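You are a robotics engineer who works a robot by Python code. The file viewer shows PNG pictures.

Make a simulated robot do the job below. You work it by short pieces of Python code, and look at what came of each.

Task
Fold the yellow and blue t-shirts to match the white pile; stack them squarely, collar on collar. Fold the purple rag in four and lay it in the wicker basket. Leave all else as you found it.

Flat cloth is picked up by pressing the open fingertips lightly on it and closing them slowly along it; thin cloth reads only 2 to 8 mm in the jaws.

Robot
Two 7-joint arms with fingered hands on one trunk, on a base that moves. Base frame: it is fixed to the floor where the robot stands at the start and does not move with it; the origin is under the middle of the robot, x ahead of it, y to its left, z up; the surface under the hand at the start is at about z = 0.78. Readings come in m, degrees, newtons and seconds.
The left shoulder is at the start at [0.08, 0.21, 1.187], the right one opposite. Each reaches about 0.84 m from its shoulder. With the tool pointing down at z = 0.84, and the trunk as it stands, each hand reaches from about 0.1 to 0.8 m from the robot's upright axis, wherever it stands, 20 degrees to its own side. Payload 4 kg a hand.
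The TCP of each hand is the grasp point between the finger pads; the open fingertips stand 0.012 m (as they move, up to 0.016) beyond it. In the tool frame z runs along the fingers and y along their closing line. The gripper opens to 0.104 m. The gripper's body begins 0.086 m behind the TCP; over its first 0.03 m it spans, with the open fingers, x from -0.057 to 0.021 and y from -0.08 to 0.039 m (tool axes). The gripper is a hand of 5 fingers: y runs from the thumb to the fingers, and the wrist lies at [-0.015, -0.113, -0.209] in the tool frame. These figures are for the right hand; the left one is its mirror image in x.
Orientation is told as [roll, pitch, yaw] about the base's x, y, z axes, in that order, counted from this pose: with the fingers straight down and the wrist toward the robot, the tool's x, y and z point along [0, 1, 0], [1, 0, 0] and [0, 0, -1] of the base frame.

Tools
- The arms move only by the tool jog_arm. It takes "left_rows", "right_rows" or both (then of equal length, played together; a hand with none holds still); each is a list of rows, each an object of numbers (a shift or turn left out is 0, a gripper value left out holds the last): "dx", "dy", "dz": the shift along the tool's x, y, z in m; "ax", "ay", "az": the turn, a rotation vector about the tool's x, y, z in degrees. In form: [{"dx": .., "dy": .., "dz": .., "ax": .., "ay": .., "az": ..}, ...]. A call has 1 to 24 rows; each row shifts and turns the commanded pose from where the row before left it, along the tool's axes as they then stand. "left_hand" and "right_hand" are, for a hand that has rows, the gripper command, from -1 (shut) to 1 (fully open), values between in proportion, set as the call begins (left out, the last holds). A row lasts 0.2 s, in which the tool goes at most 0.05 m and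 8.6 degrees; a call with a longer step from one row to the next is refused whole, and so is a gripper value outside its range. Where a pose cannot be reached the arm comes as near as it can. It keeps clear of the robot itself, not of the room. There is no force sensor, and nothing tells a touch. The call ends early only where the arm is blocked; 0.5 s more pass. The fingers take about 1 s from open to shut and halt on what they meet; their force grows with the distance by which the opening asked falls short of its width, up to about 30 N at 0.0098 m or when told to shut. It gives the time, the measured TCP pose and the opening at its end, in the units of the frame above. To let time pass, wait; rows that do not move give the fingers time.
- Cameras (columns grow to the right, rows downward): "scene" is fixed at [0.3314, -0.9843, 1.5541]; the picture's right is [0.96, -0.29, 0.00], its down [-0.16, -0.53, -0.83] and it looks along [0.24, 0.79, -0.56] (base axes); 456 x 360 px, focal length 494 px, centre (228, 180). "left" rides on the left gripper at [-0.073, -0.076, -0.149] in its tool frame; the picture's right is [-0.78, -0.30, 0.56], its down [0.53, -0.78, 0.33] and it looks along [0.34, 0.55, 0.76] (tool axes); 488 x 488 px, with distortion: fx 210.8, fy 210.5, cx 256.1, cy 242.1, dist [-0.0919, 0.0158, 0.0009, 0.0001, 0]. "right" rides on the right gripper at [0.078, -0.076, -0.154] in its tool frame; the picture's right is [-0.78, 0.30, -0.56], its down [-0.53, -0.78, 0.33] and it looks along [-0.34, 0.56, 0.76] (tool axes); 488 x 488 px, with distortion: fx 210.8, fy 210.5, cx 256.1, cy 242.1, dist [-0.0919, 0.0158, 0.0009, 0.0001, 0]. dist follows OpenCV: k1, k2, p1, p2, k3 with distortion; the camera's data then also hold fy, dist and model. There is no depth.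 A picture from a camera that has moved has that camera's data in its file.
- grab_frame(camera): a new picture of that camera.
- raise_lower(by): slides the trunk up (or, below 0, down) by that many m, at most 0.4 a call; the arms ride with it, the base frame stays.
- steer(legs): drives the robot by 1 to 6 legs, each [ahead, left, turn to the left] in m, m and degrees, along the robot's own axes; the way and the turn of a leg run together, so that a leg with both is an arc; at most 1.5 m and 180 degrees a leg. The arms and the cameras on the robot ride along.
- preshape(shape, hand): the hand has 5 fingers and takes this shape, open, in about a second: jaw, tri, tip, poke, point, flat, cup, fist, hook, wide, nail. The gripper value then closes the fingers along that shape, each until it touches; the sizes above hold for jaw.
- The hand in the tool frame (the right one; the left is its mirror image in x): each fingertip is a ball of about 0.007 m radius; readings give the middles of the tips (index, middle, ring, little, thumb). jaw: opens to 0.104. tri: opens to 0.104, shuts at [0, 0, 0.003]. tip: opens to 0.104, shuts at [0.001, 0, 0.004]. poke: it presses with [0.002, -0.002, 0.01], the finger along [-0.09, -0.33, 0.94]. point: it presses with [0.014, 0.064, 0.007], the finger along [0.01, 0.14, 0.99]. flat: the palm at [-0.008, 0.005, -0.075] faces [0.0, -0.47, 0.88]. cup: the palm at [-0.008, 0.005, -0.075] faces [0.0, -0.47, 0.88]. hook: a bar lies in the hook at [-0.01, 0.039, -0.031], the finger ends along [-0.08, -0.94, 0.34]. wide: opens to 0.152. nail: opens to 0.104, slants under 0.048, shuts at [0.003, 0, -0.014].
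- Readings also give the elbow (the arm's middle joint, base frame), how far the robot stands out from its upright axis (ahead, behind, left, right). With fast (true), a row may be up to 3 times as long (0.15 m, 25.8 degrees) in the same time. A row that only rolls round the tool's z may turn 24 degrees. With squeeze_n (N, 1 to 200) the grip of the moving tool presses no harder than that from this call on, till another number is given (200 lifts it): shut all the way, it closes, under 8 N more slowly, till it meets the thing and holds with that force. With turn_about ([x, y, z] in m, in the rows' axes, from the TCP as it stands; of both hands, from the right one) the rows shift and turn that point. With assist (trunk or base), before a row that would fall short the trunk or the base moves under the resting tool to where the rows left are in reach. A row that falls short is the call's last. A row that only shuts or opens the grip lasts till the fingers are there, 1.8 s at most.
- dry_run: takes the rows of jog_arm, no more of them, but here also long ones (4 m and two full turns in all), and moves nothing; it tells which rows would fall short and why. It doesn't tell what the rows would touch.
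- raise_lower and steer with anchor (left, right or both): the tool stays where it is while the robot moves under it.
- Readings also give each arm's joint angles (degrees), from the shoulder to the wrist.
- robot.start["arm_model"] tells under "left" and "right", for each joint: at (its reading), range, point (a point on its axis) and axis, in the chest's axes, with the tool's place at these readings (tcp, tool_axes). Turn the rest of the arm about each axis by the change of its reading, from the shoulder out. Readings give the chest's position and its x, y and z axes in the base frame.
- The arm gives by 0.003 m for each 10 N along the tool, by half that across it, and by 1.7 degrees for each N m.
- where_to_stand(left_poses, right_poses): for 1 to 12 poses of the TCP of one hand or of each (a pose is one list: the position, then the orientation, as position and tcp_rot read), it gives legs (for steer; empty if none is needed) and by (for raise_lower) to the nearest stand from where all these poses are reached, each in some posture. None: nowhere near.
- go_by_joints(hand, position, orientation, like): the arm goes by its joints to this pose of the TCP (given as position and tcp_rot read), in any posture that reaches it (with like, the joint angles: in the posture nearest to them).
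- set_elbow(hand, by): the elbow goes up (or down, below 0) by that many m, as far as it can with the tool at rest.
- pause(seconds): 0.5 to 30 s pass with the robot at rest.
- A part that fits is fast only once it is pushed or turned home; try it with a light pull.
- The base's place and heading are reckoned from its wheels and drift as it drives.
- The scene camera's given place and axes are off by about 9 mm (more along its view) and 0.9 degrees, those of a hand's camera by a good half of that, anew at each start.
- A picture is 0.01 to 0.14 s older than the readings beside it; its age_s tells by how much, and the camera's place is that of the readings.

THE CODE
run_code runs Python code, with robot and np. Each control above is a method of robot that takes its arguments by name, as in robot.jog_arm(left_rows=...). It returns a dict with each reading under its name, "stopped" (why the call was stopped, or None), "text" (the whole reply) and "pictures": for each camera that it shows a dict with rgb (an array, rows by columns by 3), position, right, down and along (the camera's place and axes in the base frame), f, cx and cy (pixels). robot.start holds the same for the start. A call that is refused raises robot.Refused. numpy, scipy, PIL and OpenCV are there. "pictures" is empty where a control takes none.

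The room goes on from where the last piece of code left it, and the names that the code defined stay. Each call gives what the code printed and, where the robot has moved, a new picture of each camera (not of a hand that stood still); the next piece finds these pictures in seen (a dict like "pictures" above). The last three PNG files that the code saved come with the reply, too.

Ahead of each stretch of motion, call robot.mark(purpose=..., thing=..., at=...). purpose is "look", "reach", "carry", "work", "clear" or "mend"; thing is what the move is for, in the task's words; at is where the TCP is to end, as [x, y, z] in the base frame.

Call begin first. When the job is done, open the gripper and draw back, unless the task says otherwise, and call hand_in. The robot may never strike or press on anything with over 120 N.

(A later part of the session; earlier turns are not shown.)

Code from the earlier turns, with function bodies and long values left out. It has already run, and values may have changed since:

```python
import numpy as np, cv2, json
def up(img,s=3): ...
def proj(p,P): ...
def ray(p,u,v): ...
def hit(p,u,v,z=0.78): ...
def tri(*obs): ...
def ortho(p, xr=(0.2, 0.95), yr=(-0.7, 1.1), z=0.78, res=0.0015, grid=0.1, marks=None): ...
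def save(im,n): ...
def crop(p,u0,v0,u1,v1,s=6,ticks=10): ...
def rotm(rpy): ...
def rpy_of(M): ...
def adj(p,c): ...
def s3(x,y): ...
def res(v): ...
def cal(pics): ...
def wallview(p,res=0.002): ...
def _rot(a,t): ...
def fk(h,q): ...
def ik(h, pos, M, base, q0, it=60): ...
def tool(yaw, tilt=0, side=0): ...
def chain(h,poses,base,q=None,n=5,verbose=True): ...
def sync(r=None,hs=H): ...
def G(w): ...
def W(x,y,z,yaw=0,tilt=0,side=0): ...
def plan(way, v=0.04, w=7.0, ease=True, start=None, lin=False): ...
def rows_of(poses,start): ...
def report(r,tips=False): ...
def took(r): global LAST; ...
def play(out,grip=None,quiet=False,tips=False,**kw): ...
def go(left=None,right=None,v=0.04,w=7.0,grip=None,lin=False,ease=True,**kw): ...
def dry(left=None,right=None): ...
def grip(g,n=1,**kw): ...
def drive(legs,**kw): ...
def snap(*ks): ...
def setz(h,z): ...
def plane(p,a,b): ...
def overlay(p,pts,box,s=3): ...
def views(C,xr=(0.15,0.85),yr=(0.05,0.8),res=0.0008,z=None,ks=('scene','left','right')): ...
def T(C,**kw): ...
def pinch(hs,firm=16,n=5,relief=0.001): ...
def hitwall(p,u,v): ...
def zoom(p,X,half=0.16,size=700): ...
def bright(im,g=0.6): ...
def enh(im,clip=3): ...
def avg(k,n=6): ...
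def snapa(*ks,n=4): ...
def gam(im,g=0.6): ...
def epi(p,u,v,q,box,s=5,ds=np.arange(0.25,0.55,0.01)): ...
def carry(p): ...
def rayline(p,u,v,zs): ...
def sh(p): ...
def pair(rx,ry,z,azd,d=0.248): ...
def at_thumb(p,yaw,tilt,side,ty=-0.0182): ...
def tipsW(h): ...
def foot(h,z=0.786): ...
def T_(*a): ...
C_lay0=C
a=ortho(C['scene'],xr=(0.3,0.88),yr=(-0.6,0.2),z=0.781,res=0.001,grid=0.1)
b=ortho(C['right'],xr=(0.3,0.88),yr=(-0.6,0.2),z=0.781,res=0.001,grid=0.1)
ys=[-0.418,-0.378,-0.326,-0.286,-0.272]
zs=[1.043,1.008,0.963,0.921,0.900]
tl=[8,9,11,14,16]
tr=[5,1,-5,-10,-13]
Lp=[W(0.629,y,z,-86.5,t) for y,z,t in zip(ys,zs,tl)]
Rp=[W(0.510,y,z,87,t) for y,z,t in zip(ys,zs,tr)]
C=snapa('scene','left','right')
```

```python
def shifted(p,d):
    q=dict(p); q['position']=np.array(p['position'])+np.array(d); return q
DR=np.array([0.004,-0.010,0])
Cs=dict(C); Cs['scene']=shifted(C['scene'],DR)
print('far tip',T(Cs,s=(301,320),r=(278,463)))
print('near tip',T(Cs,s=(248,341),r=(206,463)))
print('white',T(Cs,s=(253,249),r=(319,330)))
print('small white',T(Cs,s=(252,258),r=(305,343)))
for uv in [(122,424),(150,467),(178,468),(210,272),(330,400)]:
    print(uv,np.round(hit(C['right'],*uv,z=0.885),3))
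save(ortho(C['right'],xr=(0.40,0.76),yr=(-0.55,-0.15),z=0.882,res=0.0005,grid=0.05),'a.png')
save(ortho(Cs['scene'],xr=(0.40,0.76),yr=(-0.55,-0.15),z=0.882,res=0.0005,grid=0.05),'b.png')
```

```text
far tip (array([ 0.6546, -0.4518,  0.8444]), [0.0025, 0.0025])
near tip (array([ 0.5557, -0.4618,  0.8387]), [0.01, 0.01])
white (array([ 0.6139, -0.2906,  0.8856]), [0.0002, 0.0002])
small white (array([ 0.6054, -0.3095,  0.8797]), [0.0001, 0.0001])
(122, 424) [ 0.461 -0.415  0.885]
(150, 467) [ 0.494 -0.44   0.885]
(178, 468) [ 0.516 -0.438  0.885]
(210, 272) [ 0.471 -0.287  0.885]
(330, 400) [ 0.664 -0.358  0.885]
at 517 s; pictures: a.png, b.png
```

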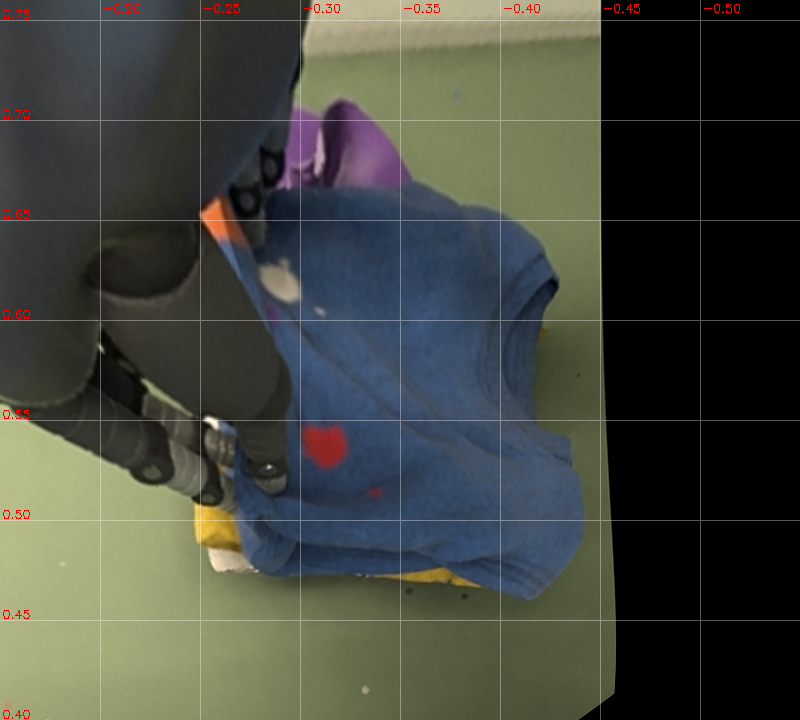

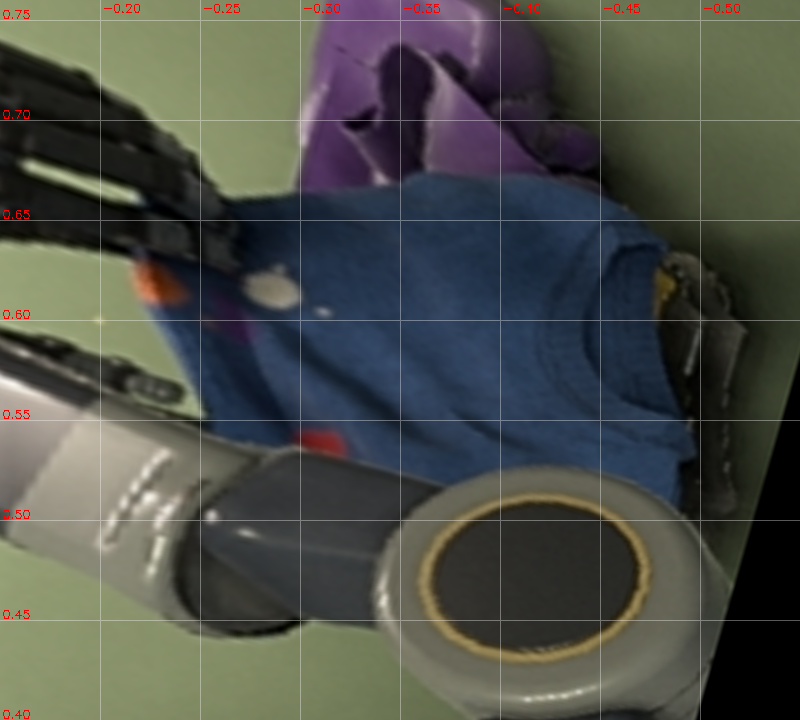

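```python
robot.mark(purpose='carry',thing='blue t-shirt',at=[0.565,-0.252,0.89])
Lp=[W(0.627,-0.260,0.897,-86.5,18),W(0.625,-0.252,0.890,-86.5,20)]
Rp=[W(0.508,-0.258,0.897,87,-15),W(0.506,-0.248,0.890,87,-17)]
go(Lp,Rp,v=0.008,w=4,tips=True)
C=snapa('scene','left','right')
save(crop(C['scene'],160,180,360,360,5),'a.png')
save(crop(C['left'],150,150,488,430,3,ticks=20),'b.png')
save(crop(C['right'],100,220,400,488,3,ticks=20),'c.png')
```

```text
t=518.9 stop=None base=[0.042, -0.3821, 0.4] chest z=1.1886
 l pos=[0.6255, -0.2514, 0.89] rot=[-0.1, -20.0, -86.5] open=0.0 err_mm=[0.5 0.6 0. ] 0.1deg elb=[0.334, -0.1099, 0.99] q=[14, 52, -10, 46, 65, -98, -86]
   tips=[[-0.004, 0.0061, 0.0046], [0.0105, 0.0051, 0.0045], [0.0286, 0.0015, 0.0005], [0.0428, 0.0011, -0.0118], [0.0012, -0.0126, 0.0037]] z=[0.8878 0.8875 0.89   0.9014 0.8822]
 r pos=[0.5067, -0.2474, 0.8903] rot=[0.0, 17.0, 87.1] open=0.0 err_mm=[0.7 0.6 0.3] 0.1deg elb=[0.404, -0.573, 1.091] q=[-7, 72, -74, 61, 74, -76, -23]
   tips=[[0.0084, 0.0017, 0.0038], [-0.0122, 0.0037, 0.0046], [-0.0289, 0.0, -0.0006], [-0.043, 0.0021, -0.0124], [-0.001, -0.0149, 0.004]] z=[0.8862 0.8848 0.8909 0.9015 0.8908]
at 519 s; pictures: scene, right, left, a.png, b.png, c.png
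```

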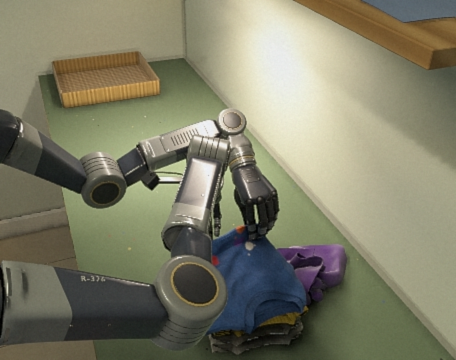

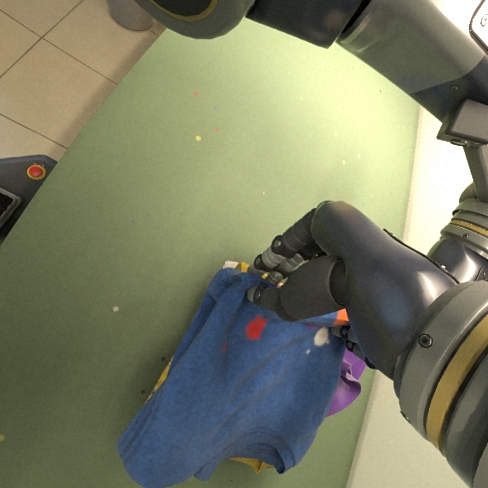

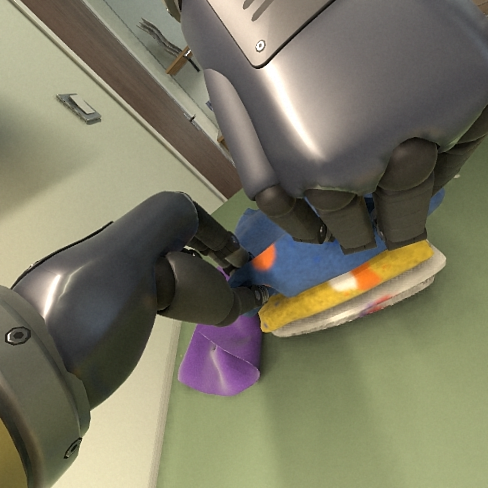

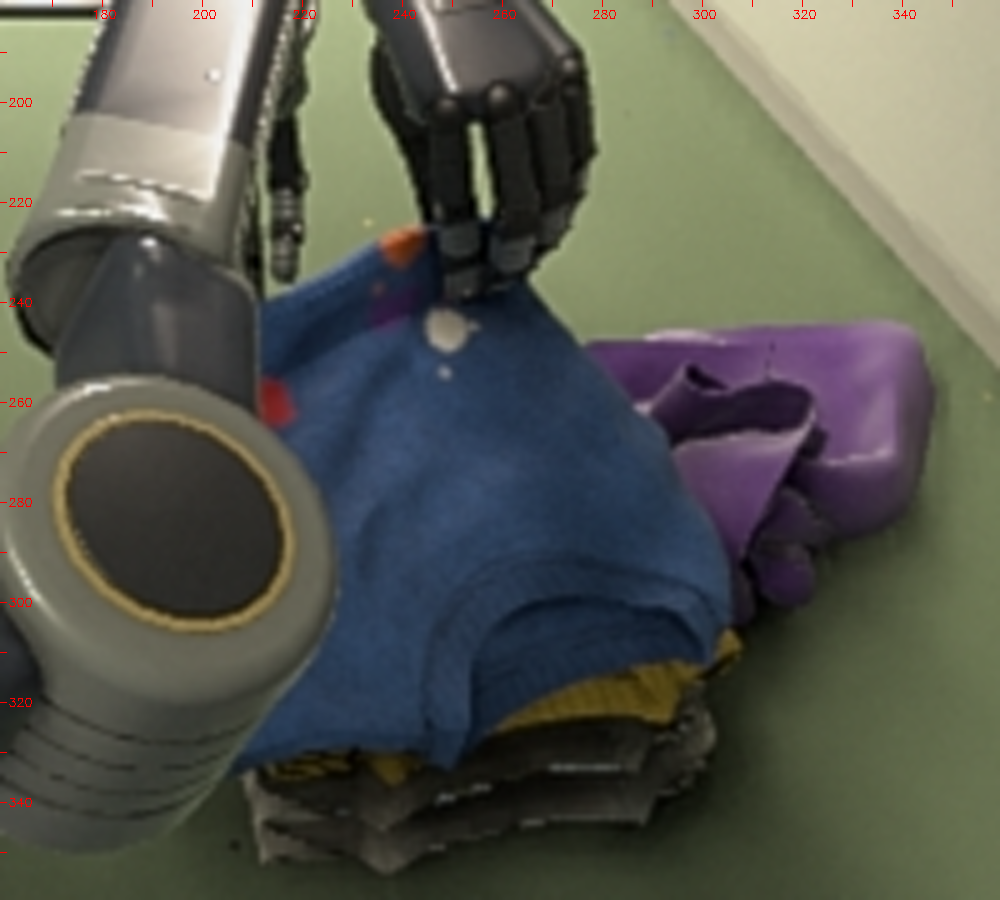

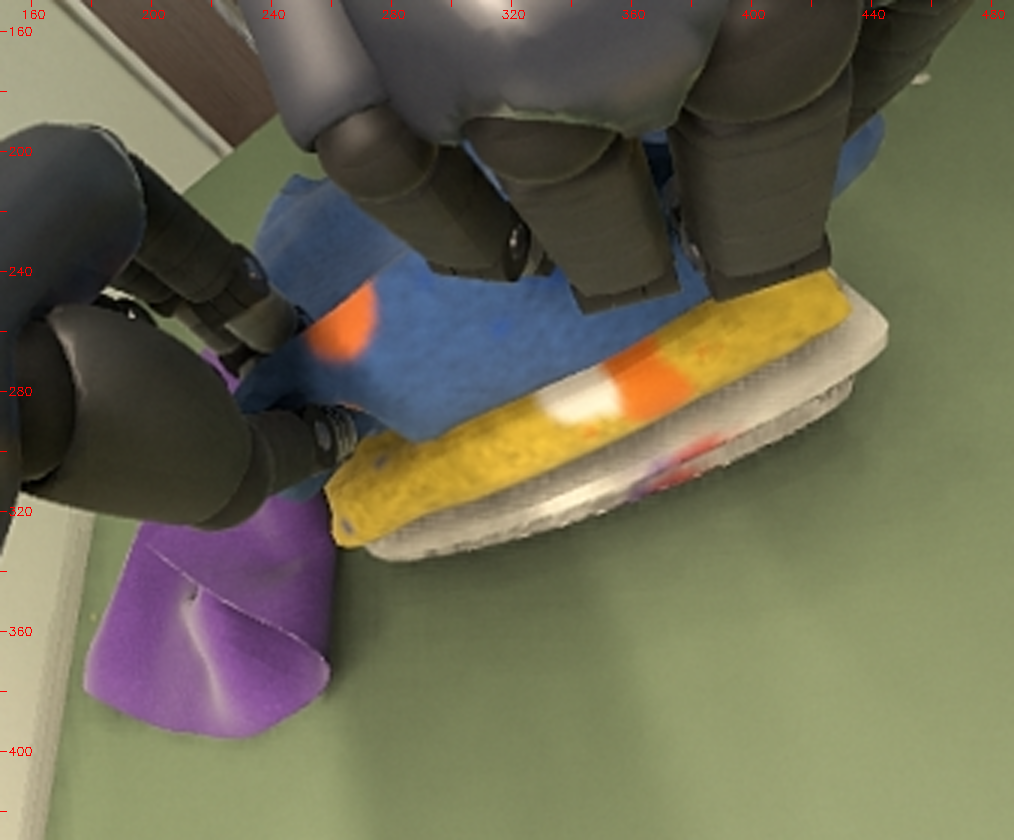

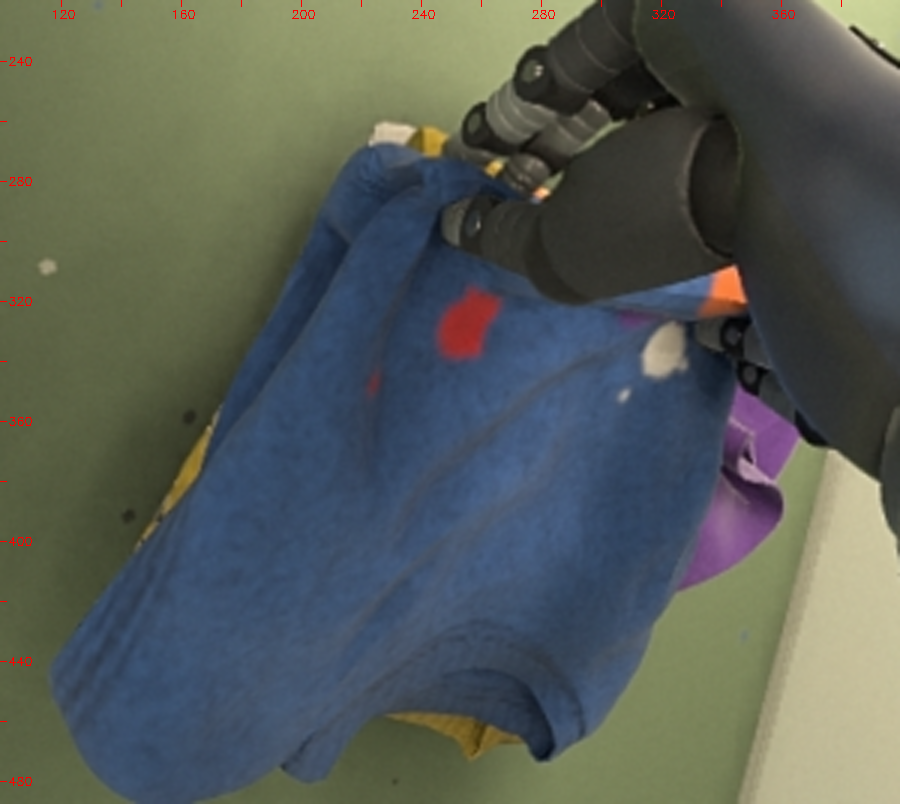

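```python
C_lay2=C
save(enh(crop(C['left'],170,310,270,400,10)) if False else crop(C['left'],170,310,270,400,10),'a.png')
Ss=shifted(C['scene'],DR)
save(crop(C['scene'],270,235,355,310,12),'b.png')
print('corner',tri((C_lay0['left'],299,445),(C['left'],198,331)))
print('wrap',tri((C_lay0['left'],362,481),(C['left'],258,374)))
print('hole',tri((C_lay0['left'],316,457),(C['left'],213.5,347.5)))
for X in (tri((C_lay0['left'],299,445),(C['left'],198,331))[0],tri((C_lay0['left'],316,457),(C['left'],213.5,347.5))[0],tri((C_lay0['left'],362,481),(C['left'],258,374))[0]):
    print(np.round(proj(Ss,X),1),np.round(proj(C['right'],X),1))
```

```text
corner (array([ 0.76172557, -0.27168197,  0.8347138 ]), [0.0006, 0.0006])
wrap (array([ 0.69662237, -0.21433437,  0.79101123]), [0.0017, 0.0017])
hole (array([ 0.74713828, -0.25127763,  0.81685968]), [0.0012, 0.0012])
[313.1 248.6] [362.6 354.9]
[302.4 249.9] [351.9 336.7]
[274.4 251.9] [328.1 302.6]
at 519 s; pictures: a.png, b.png
```

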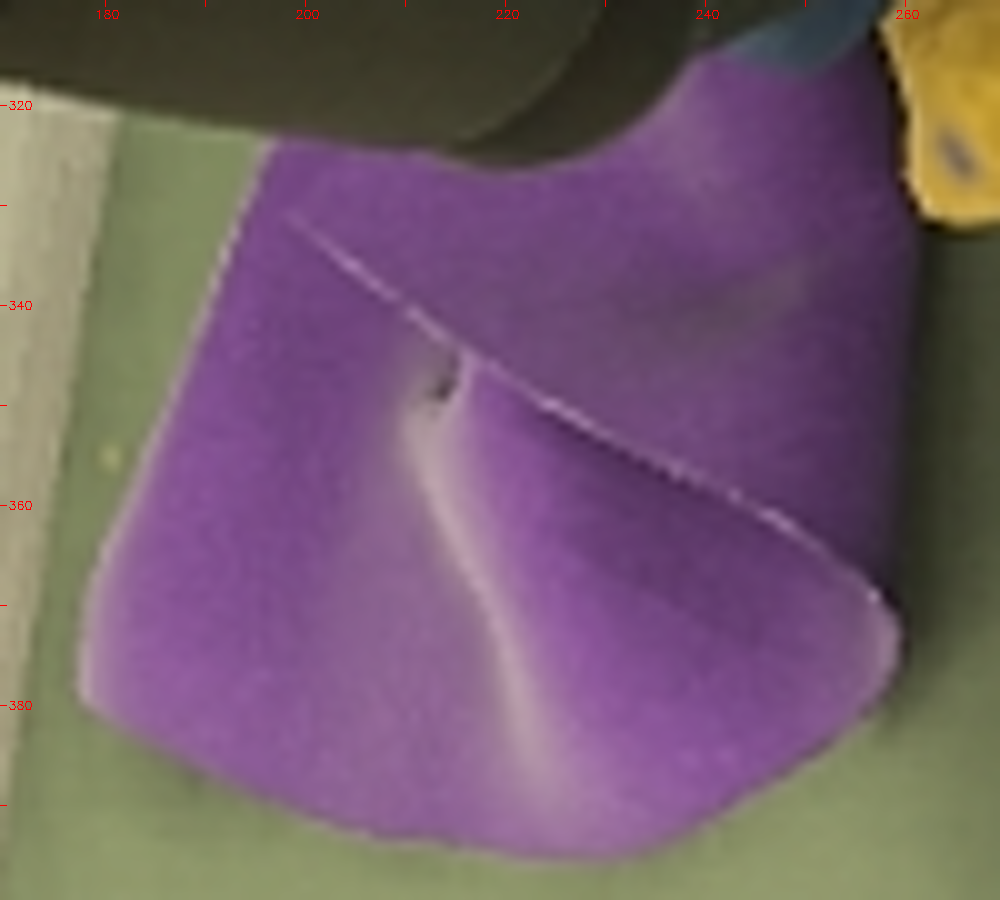

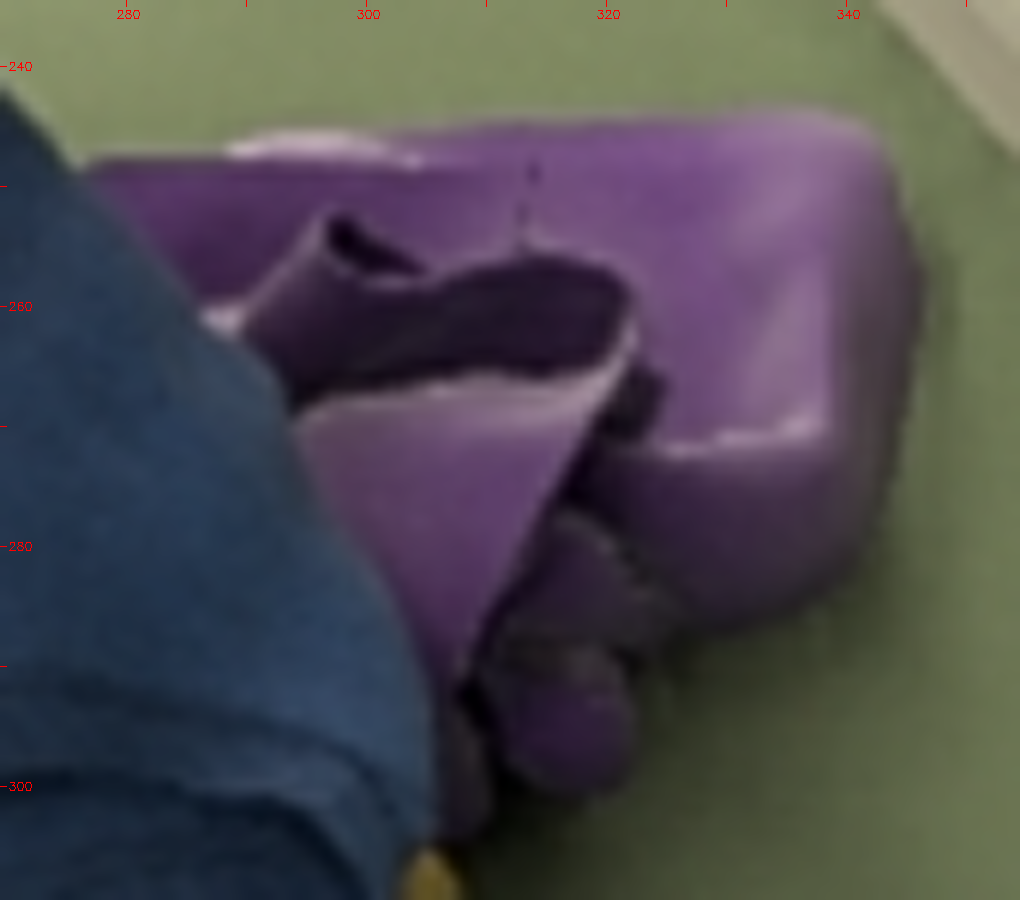

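```python
L0=C_lay0['left']
for nm,l,s in [('tube top',(322,427),(297.5,252.5)),('tube low',(321,418.5),(298,257)),('arch',(310,424),(305,256)),('edge2 mid',(304,434),(313,253)),('back',(299,417),(313,255)),('loop far',(290,406),(322,260)),('ridge',(303,405),(311,265.5)),('B?',(330,409),(294,269)),('lobe far',(270,462),(341,246)),('lobe -y',(286,408),(337,271))]:
    X,e=tri((L0,*l),(Ss,*s)); print(nm,np.round(X,3),e)
save(crop(L0,280,395,350,470,14,ticks=5),'a.png')
save(crop(C['right'],320,340,375,425,12,ticks=5),'b.png')
```

```text
tube top [ 0.711 -0.293  0.853] [0.003, 0.003]
tube low [ 0.709 -0.303  0.85 ] [0.0019, 0.0019]
arch [ 0.73  -0.298  0.844] [0.0001, 0.0001]
edge2 mid [ 0.752 -0.285  0.834] [0.0032, 0.0032]
back [ 0.741 -0.31   0.854] [0.0007, 0.0007]
loop far [ 0.754 -0.326  0.851] [0.0007, 0.0007]
ridge [ 0.734 -0.324  0.84 ] [0.0016, 0.0016]
B? [ 0.7   -0.311  0.826] [0.0012, 0.0012]
lobe far [ 0.848 -0.246  0.799] [0.0008, 0.0008]
lobe -y [ 0.794 -0.323  0.804] [0.0041, 0.0041]
at 519 s; pictures: a.png, b.png
```

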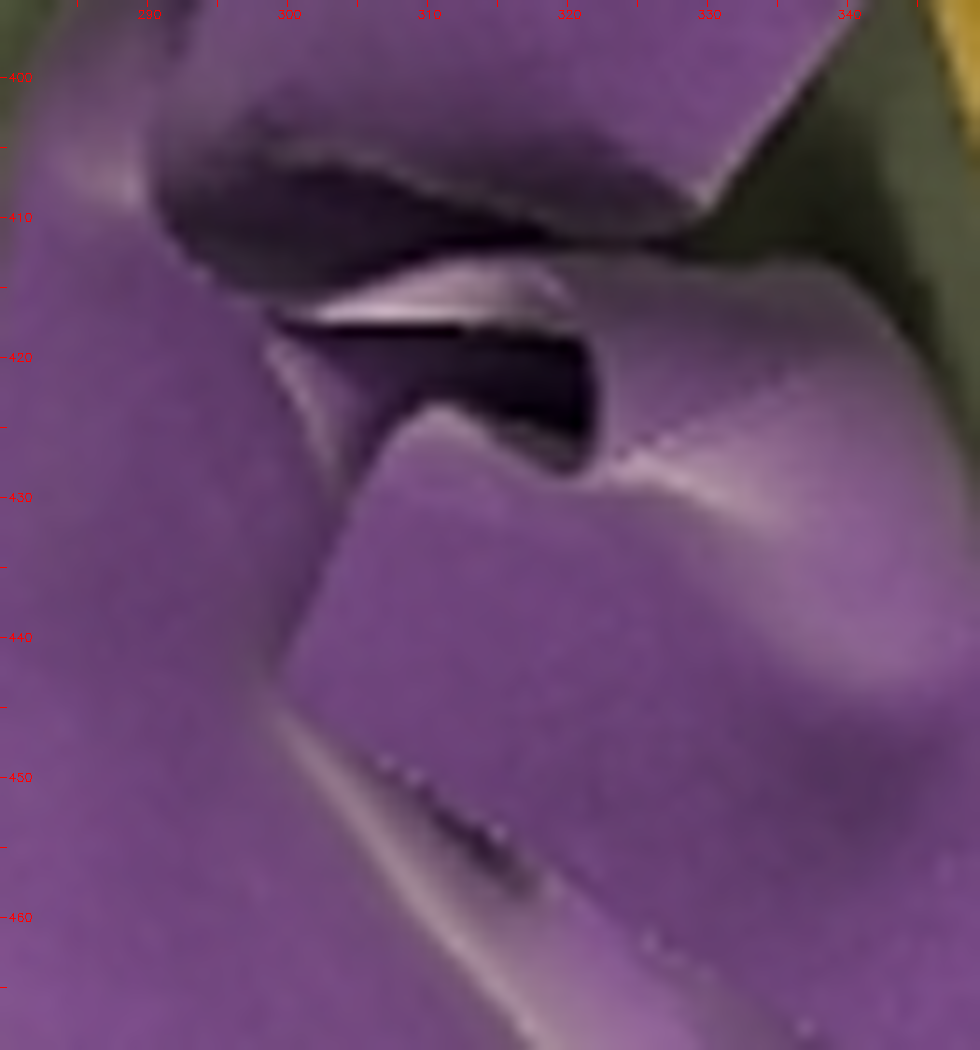

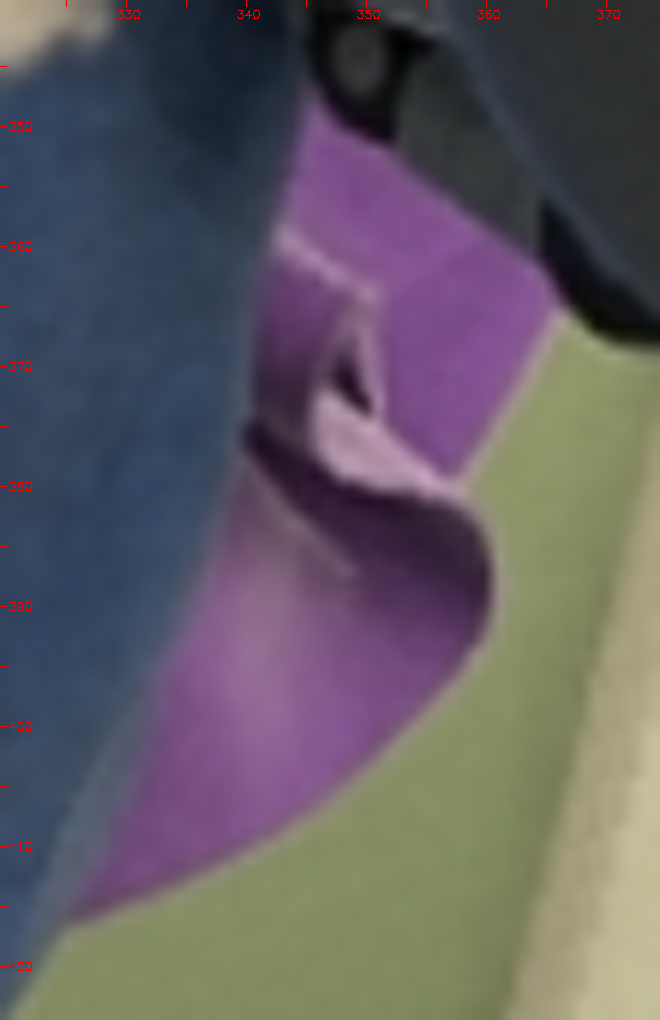

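```python
robot.mark(purpose='clear',thing='blue t-shirt',at=[0.57,-0.195,0.94])
grip({'left':0.028,'right':0.026},n=3,quiet=True)
Lp=[W(0.625,-0.236,0.897,-86.5,22),W(0.628,-0.212,0.912,-85,22),W(0.645,-0.195,0.945,-78,16)]
Rp=[W(0.506,-0.236,0.898,87,-16),W(0.503,-0.216,0.915,86,-13),W(0.485,-0.205,0.955,80,-5)]
go(Lp,Rp,v=0.014,w=5)
C=snapa('scene','left','right')
save(crop(C['scene'],160,180,360,360,5),'a.png')
save(crop(C['left'],100,130,488,430,3,ticks=20),'b.png')
save(crop(C['right'],100,220,400,488,3,ticks=20),'c.png')
```

```text
t=522.3 stop=None base=[0.042, -0.3821, 0.4] chest z=1.1888
 l pos=[0.6457, -0.1938, 0.9449] rot=[-0.3, -16.1, -77.7] open=0.0289 err_mm=[ 0.7  1.2 -0.1] 0.4deg elb=[0.346, -0.086, 1.013] q=[19, 58, -9, 49, 62, -100, -77]
 r pos=[0.4861, -0.2041, 0.9549] rot=[-0.2, 5.2, 80.0] open=0.0266 err_mm=[ 1.1  0.9 -0.1] 0.3deg elb=[0.407, -0.582, 1.101] q=[-5, 74, -70, 72, 73, -71, -8]
at 522 s; pictures: scene, right, left, a.png, b.png, c.png
```

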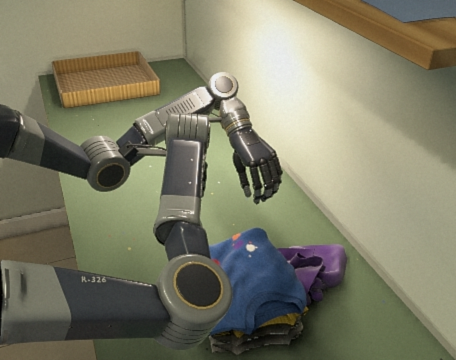

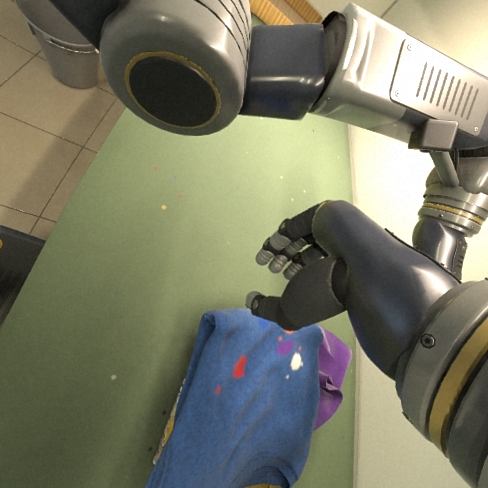

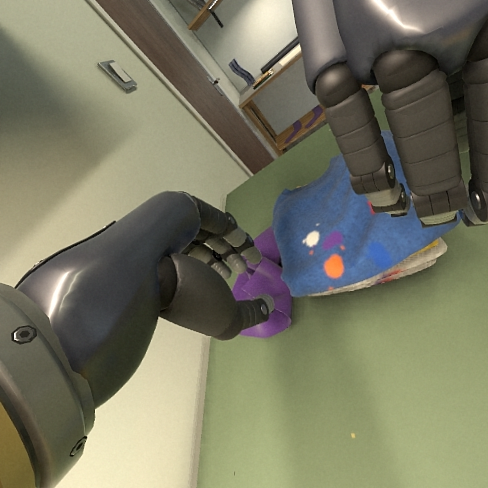

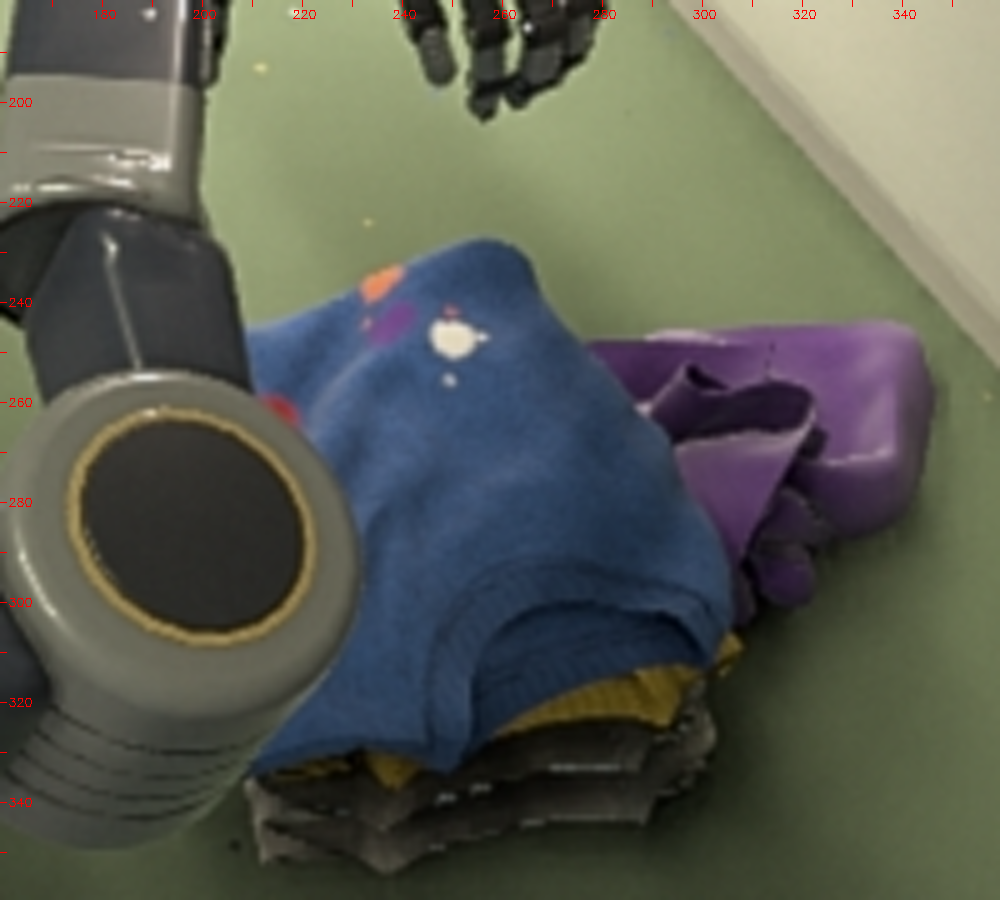

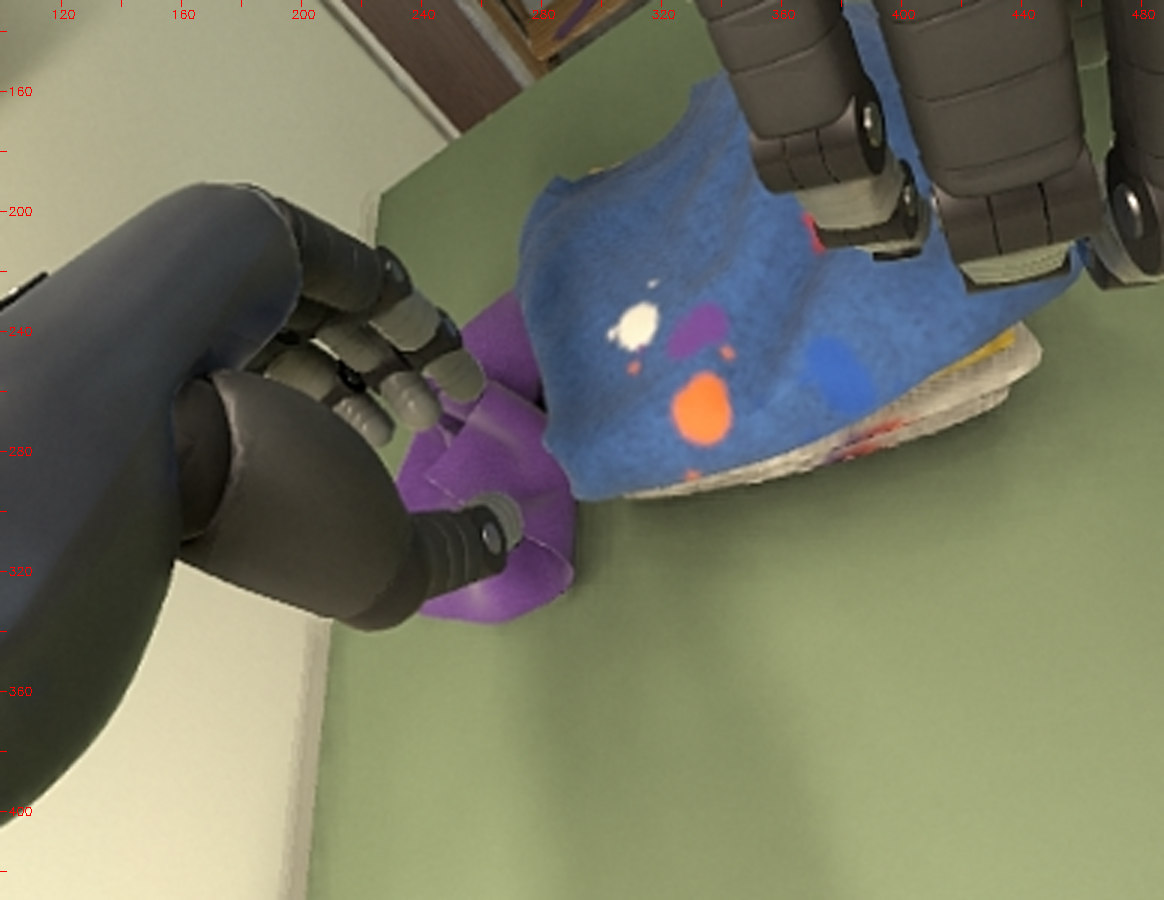

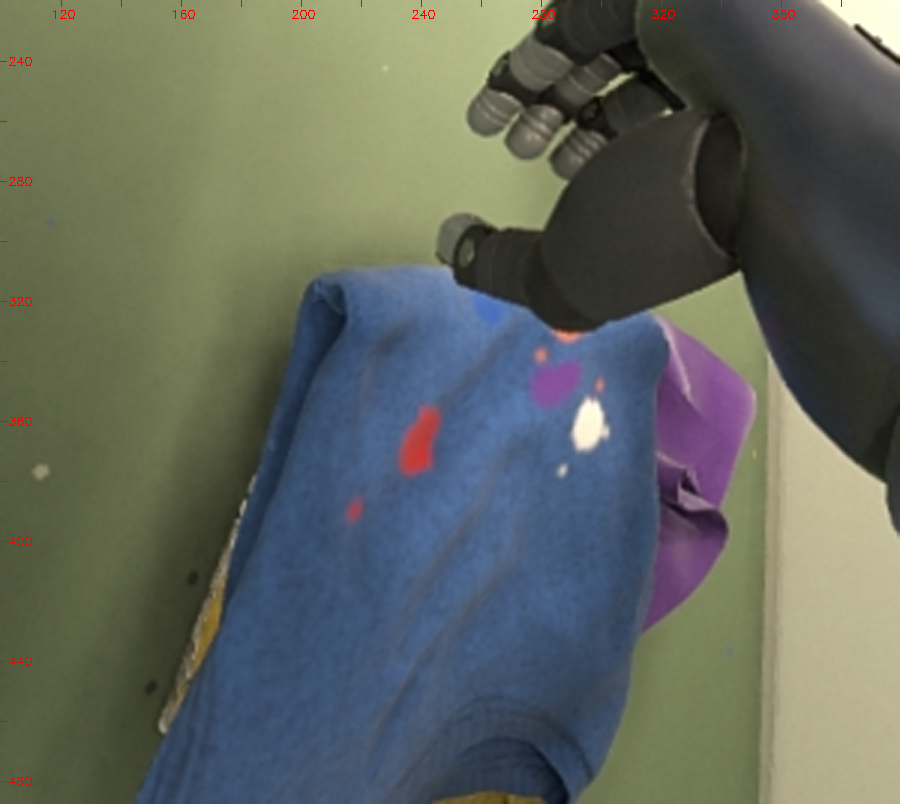

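```python
Lp=[W(0.70,-0.215,0.945,-64,9),W(0.738,-0.268,0.895,-50,3)]
Rp=[W(0.44,-0.25,0.995,66,8),W(0.39,-0.34,1.01,50,18)]
dry(Lp+[W(0.742,-0.280,0.835,-50,0)],Rp+[Rp[-1]])
robot.mark(purpose='reach',thing='purple rag',at=[0.742,-0.28,0.84])
go(Lp,Rp,v=0.025,w=6,grip={'left':0.036})
C=snapa('scene','left','right')
C_h=C
save(crop(C['scene'],160,180,360,360,5),'a.png')
save(crop(C['left'],180,190,380,390,5,ticks=10),'b.png')
save(crop(C['right'],0,0,488,488,2,ticks=20),'c.png')
```

```text
every row is in reach
left fingertips at the last pose, as now bent (base frame): [[0.751, -0.299, 0.831], [0.764, -0.288, 0.831], [0.777, -0.279, 0.835], [0.79, -0.269, 0.847], [0.728, -0.263, 0.832]]
right fingertips at the last pose, as now bent (base frame): [[0.399, -0.32, 1.012], [0.412, -0.331, 1.012], [0.423, -0.342, 1.016], [0.435, -0.353, 1.029], [0.378, -0.354, 1.001]]
t=524.7 stop=None base=[0.042, -0.3821, 0.4] chest z=1.1879
 l pos=[0.7384, -0.268, 0.8946] rot=[0.2, -3.0, -50.0] open=0.0352 err_mm=[ 0.4  0.  -0.4] 0.2deg elb=[0.373, -0.1401, 1.034] q=[5, 63, -15, 37, 43, -71, -49]
 r pos=[0.3904, -0.3395, 1.0104] rot=[-0.1, -17.9, 49.9] open=0.0266 err_mm=[0.4 0.5 0.4] 0.2deg elb=[0.324, -0.738, 1.024] q=[32, 58, -79, 134, 36, -76, 38]
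at 525 s; pictures: scene, right, left, a.png, b.png, c.png
```

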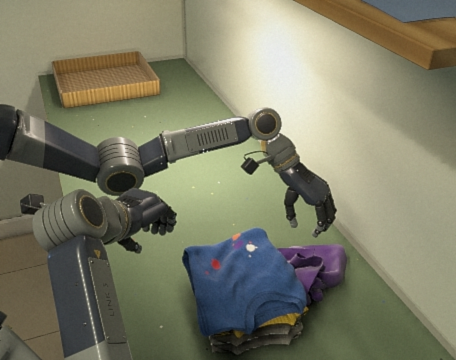

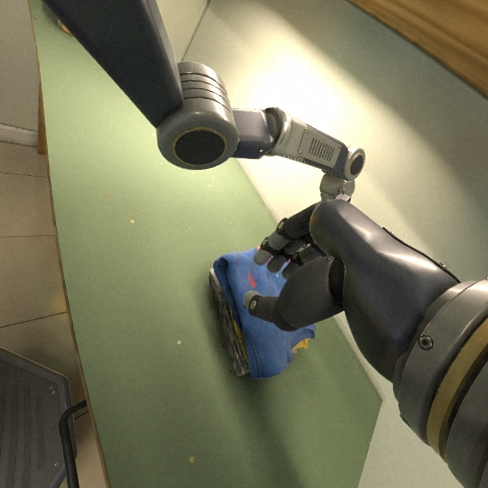

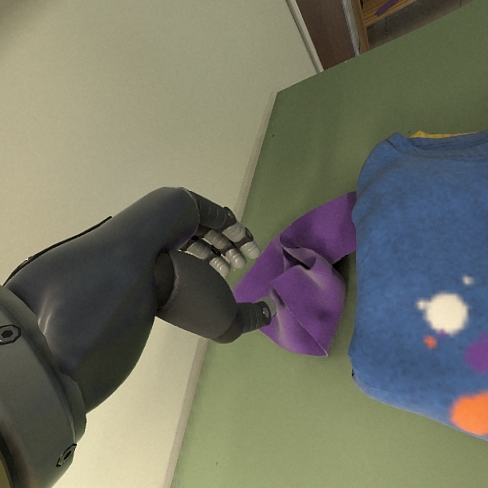

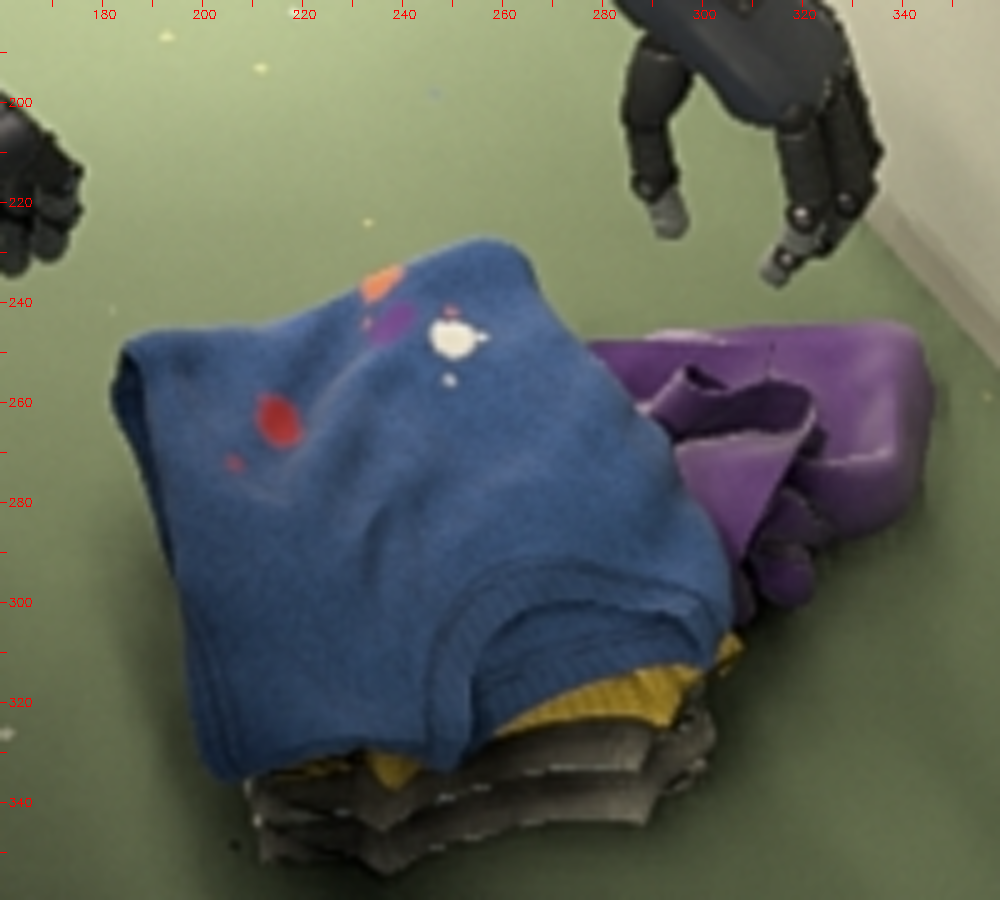

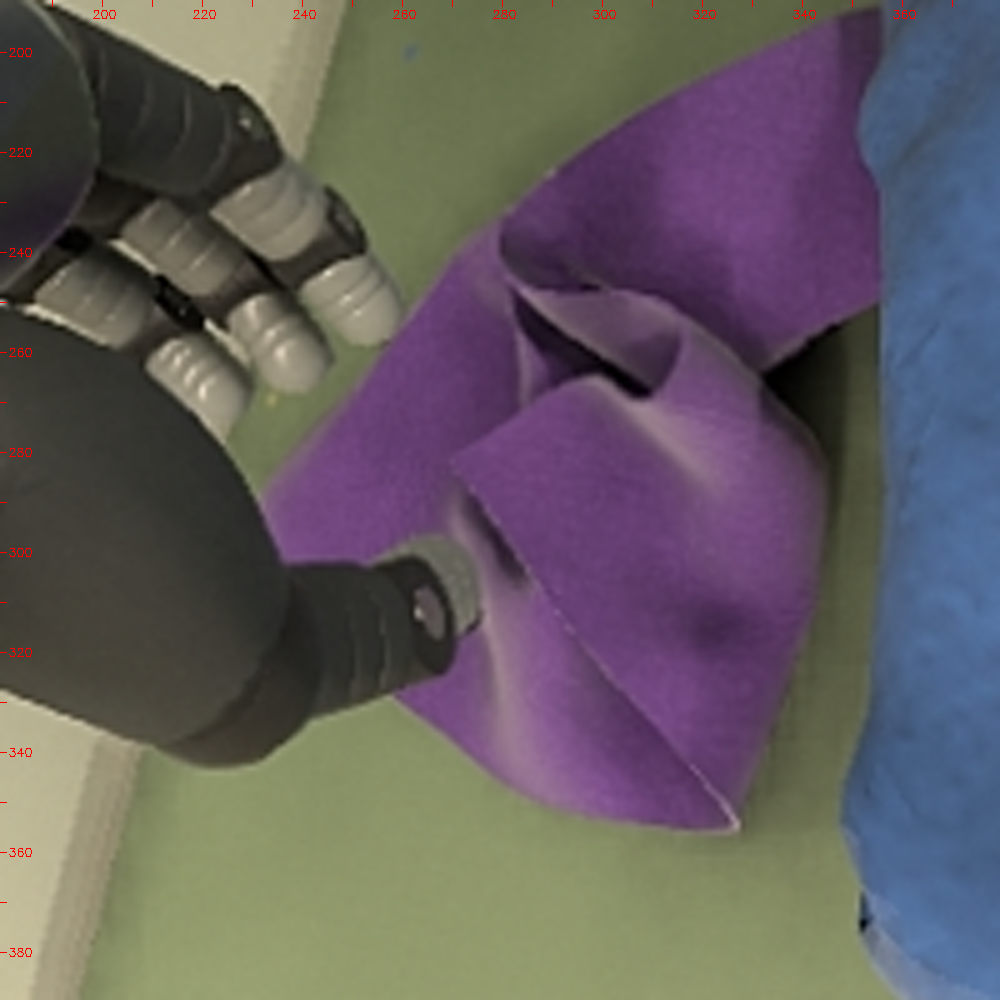

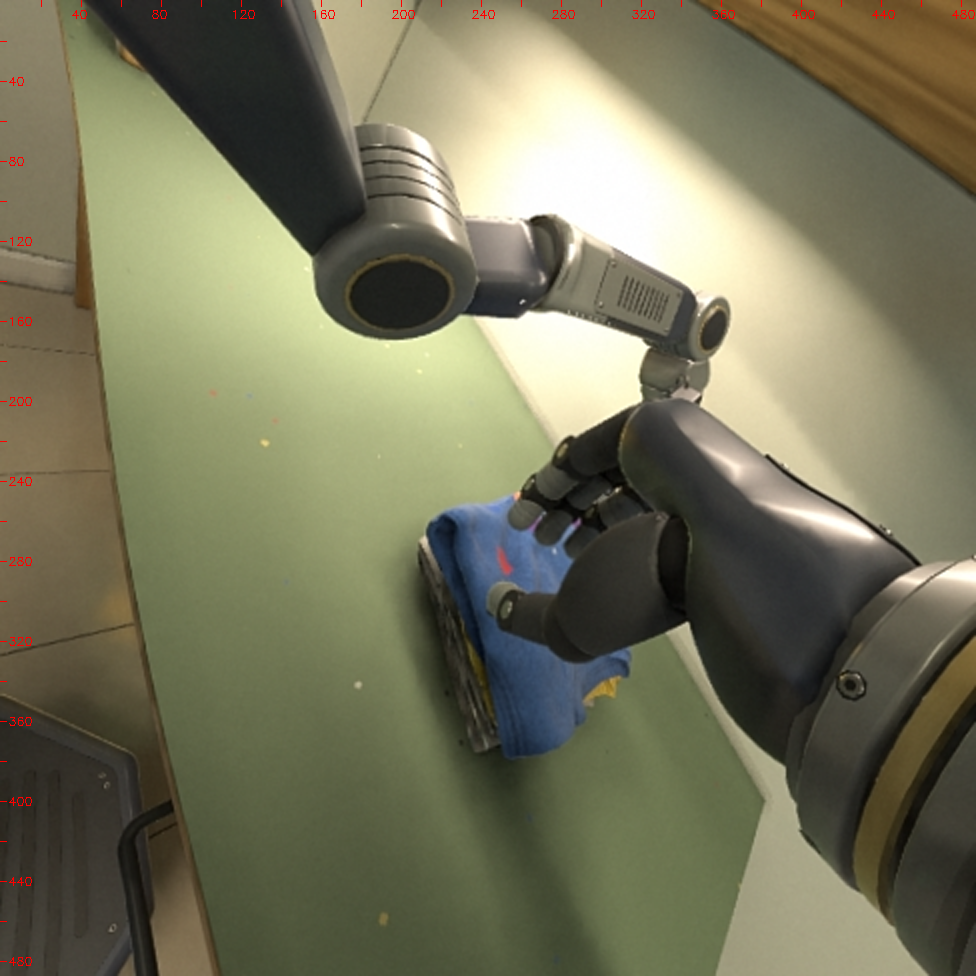

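```python
Lh=C['left']; L2=C_lay2['left']
A,e=tri((L0,299,445),(L2,198,331),(Lh,269.7,282),(Ss,313.5,248.5)); print('A',np.round(A,4),e)
A,e=tri((L0,299,445),(L2,198,331),(Lh,269.7,282)); print('A',np.round(A,4),e)
for nm,a,b in [('arch',(310,424),(297,265)),('tube base',(320,428),(308,269)),('tube top',(322,420),(316,255)),('back',(299,417),(283,246)),('wrap',(362,481),(327,355)),('hole',(316,457),(284,304)),('loop far',(290,407),(279.5,238)),('valley',(304,430),(284,270))]:
    X,e=tri((L0,*a),(Lh,*b)); print(nm,np.round(X,3),e)
save(enh(crop(Lh,250,230,350,330,10,ticks=5)) if False else crop(Lh,250,230,350,330,10,ticks=5),'a.png')
save(ortho(Lh,xr=(0.66,0.86),yr=(-0.40,-0.18),z=0.835,res=0.00025,grid=0.02),'b.png')
```

```text
A [ 0.7619 -0.2724  0.8349] [0.0008, 0.0011, 0.0015, 0.0006]
A [ 0.7619 -0.2725  0.8345] [0.0008, 0.0011, 0.0014]
arch [ 0.731 -0.297  0.839] [0.0002, 0.0002]
tube base [ 0.711 -0.292  0.854] [0.0004, 0.0004]
tube top [ 0.699 -0.302  0.868] [0.0011, 0.0011]
back [ 0.738 -0.31   0.862] [0.0017, 0.0017]
wrap [ 0.692 -0.219  0.802] [0.0008, 0.0008]
hole [ 0.738 -0.255  0.832] [0.0, 0.0]
loop far [ 0.759 -0.324  0.843] [0.0005, 0.0005]
valley [ 0.747 -0.29   0.836] [0.0004, 0.0004]
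at 525 s; pictures: a.png, b.png
```

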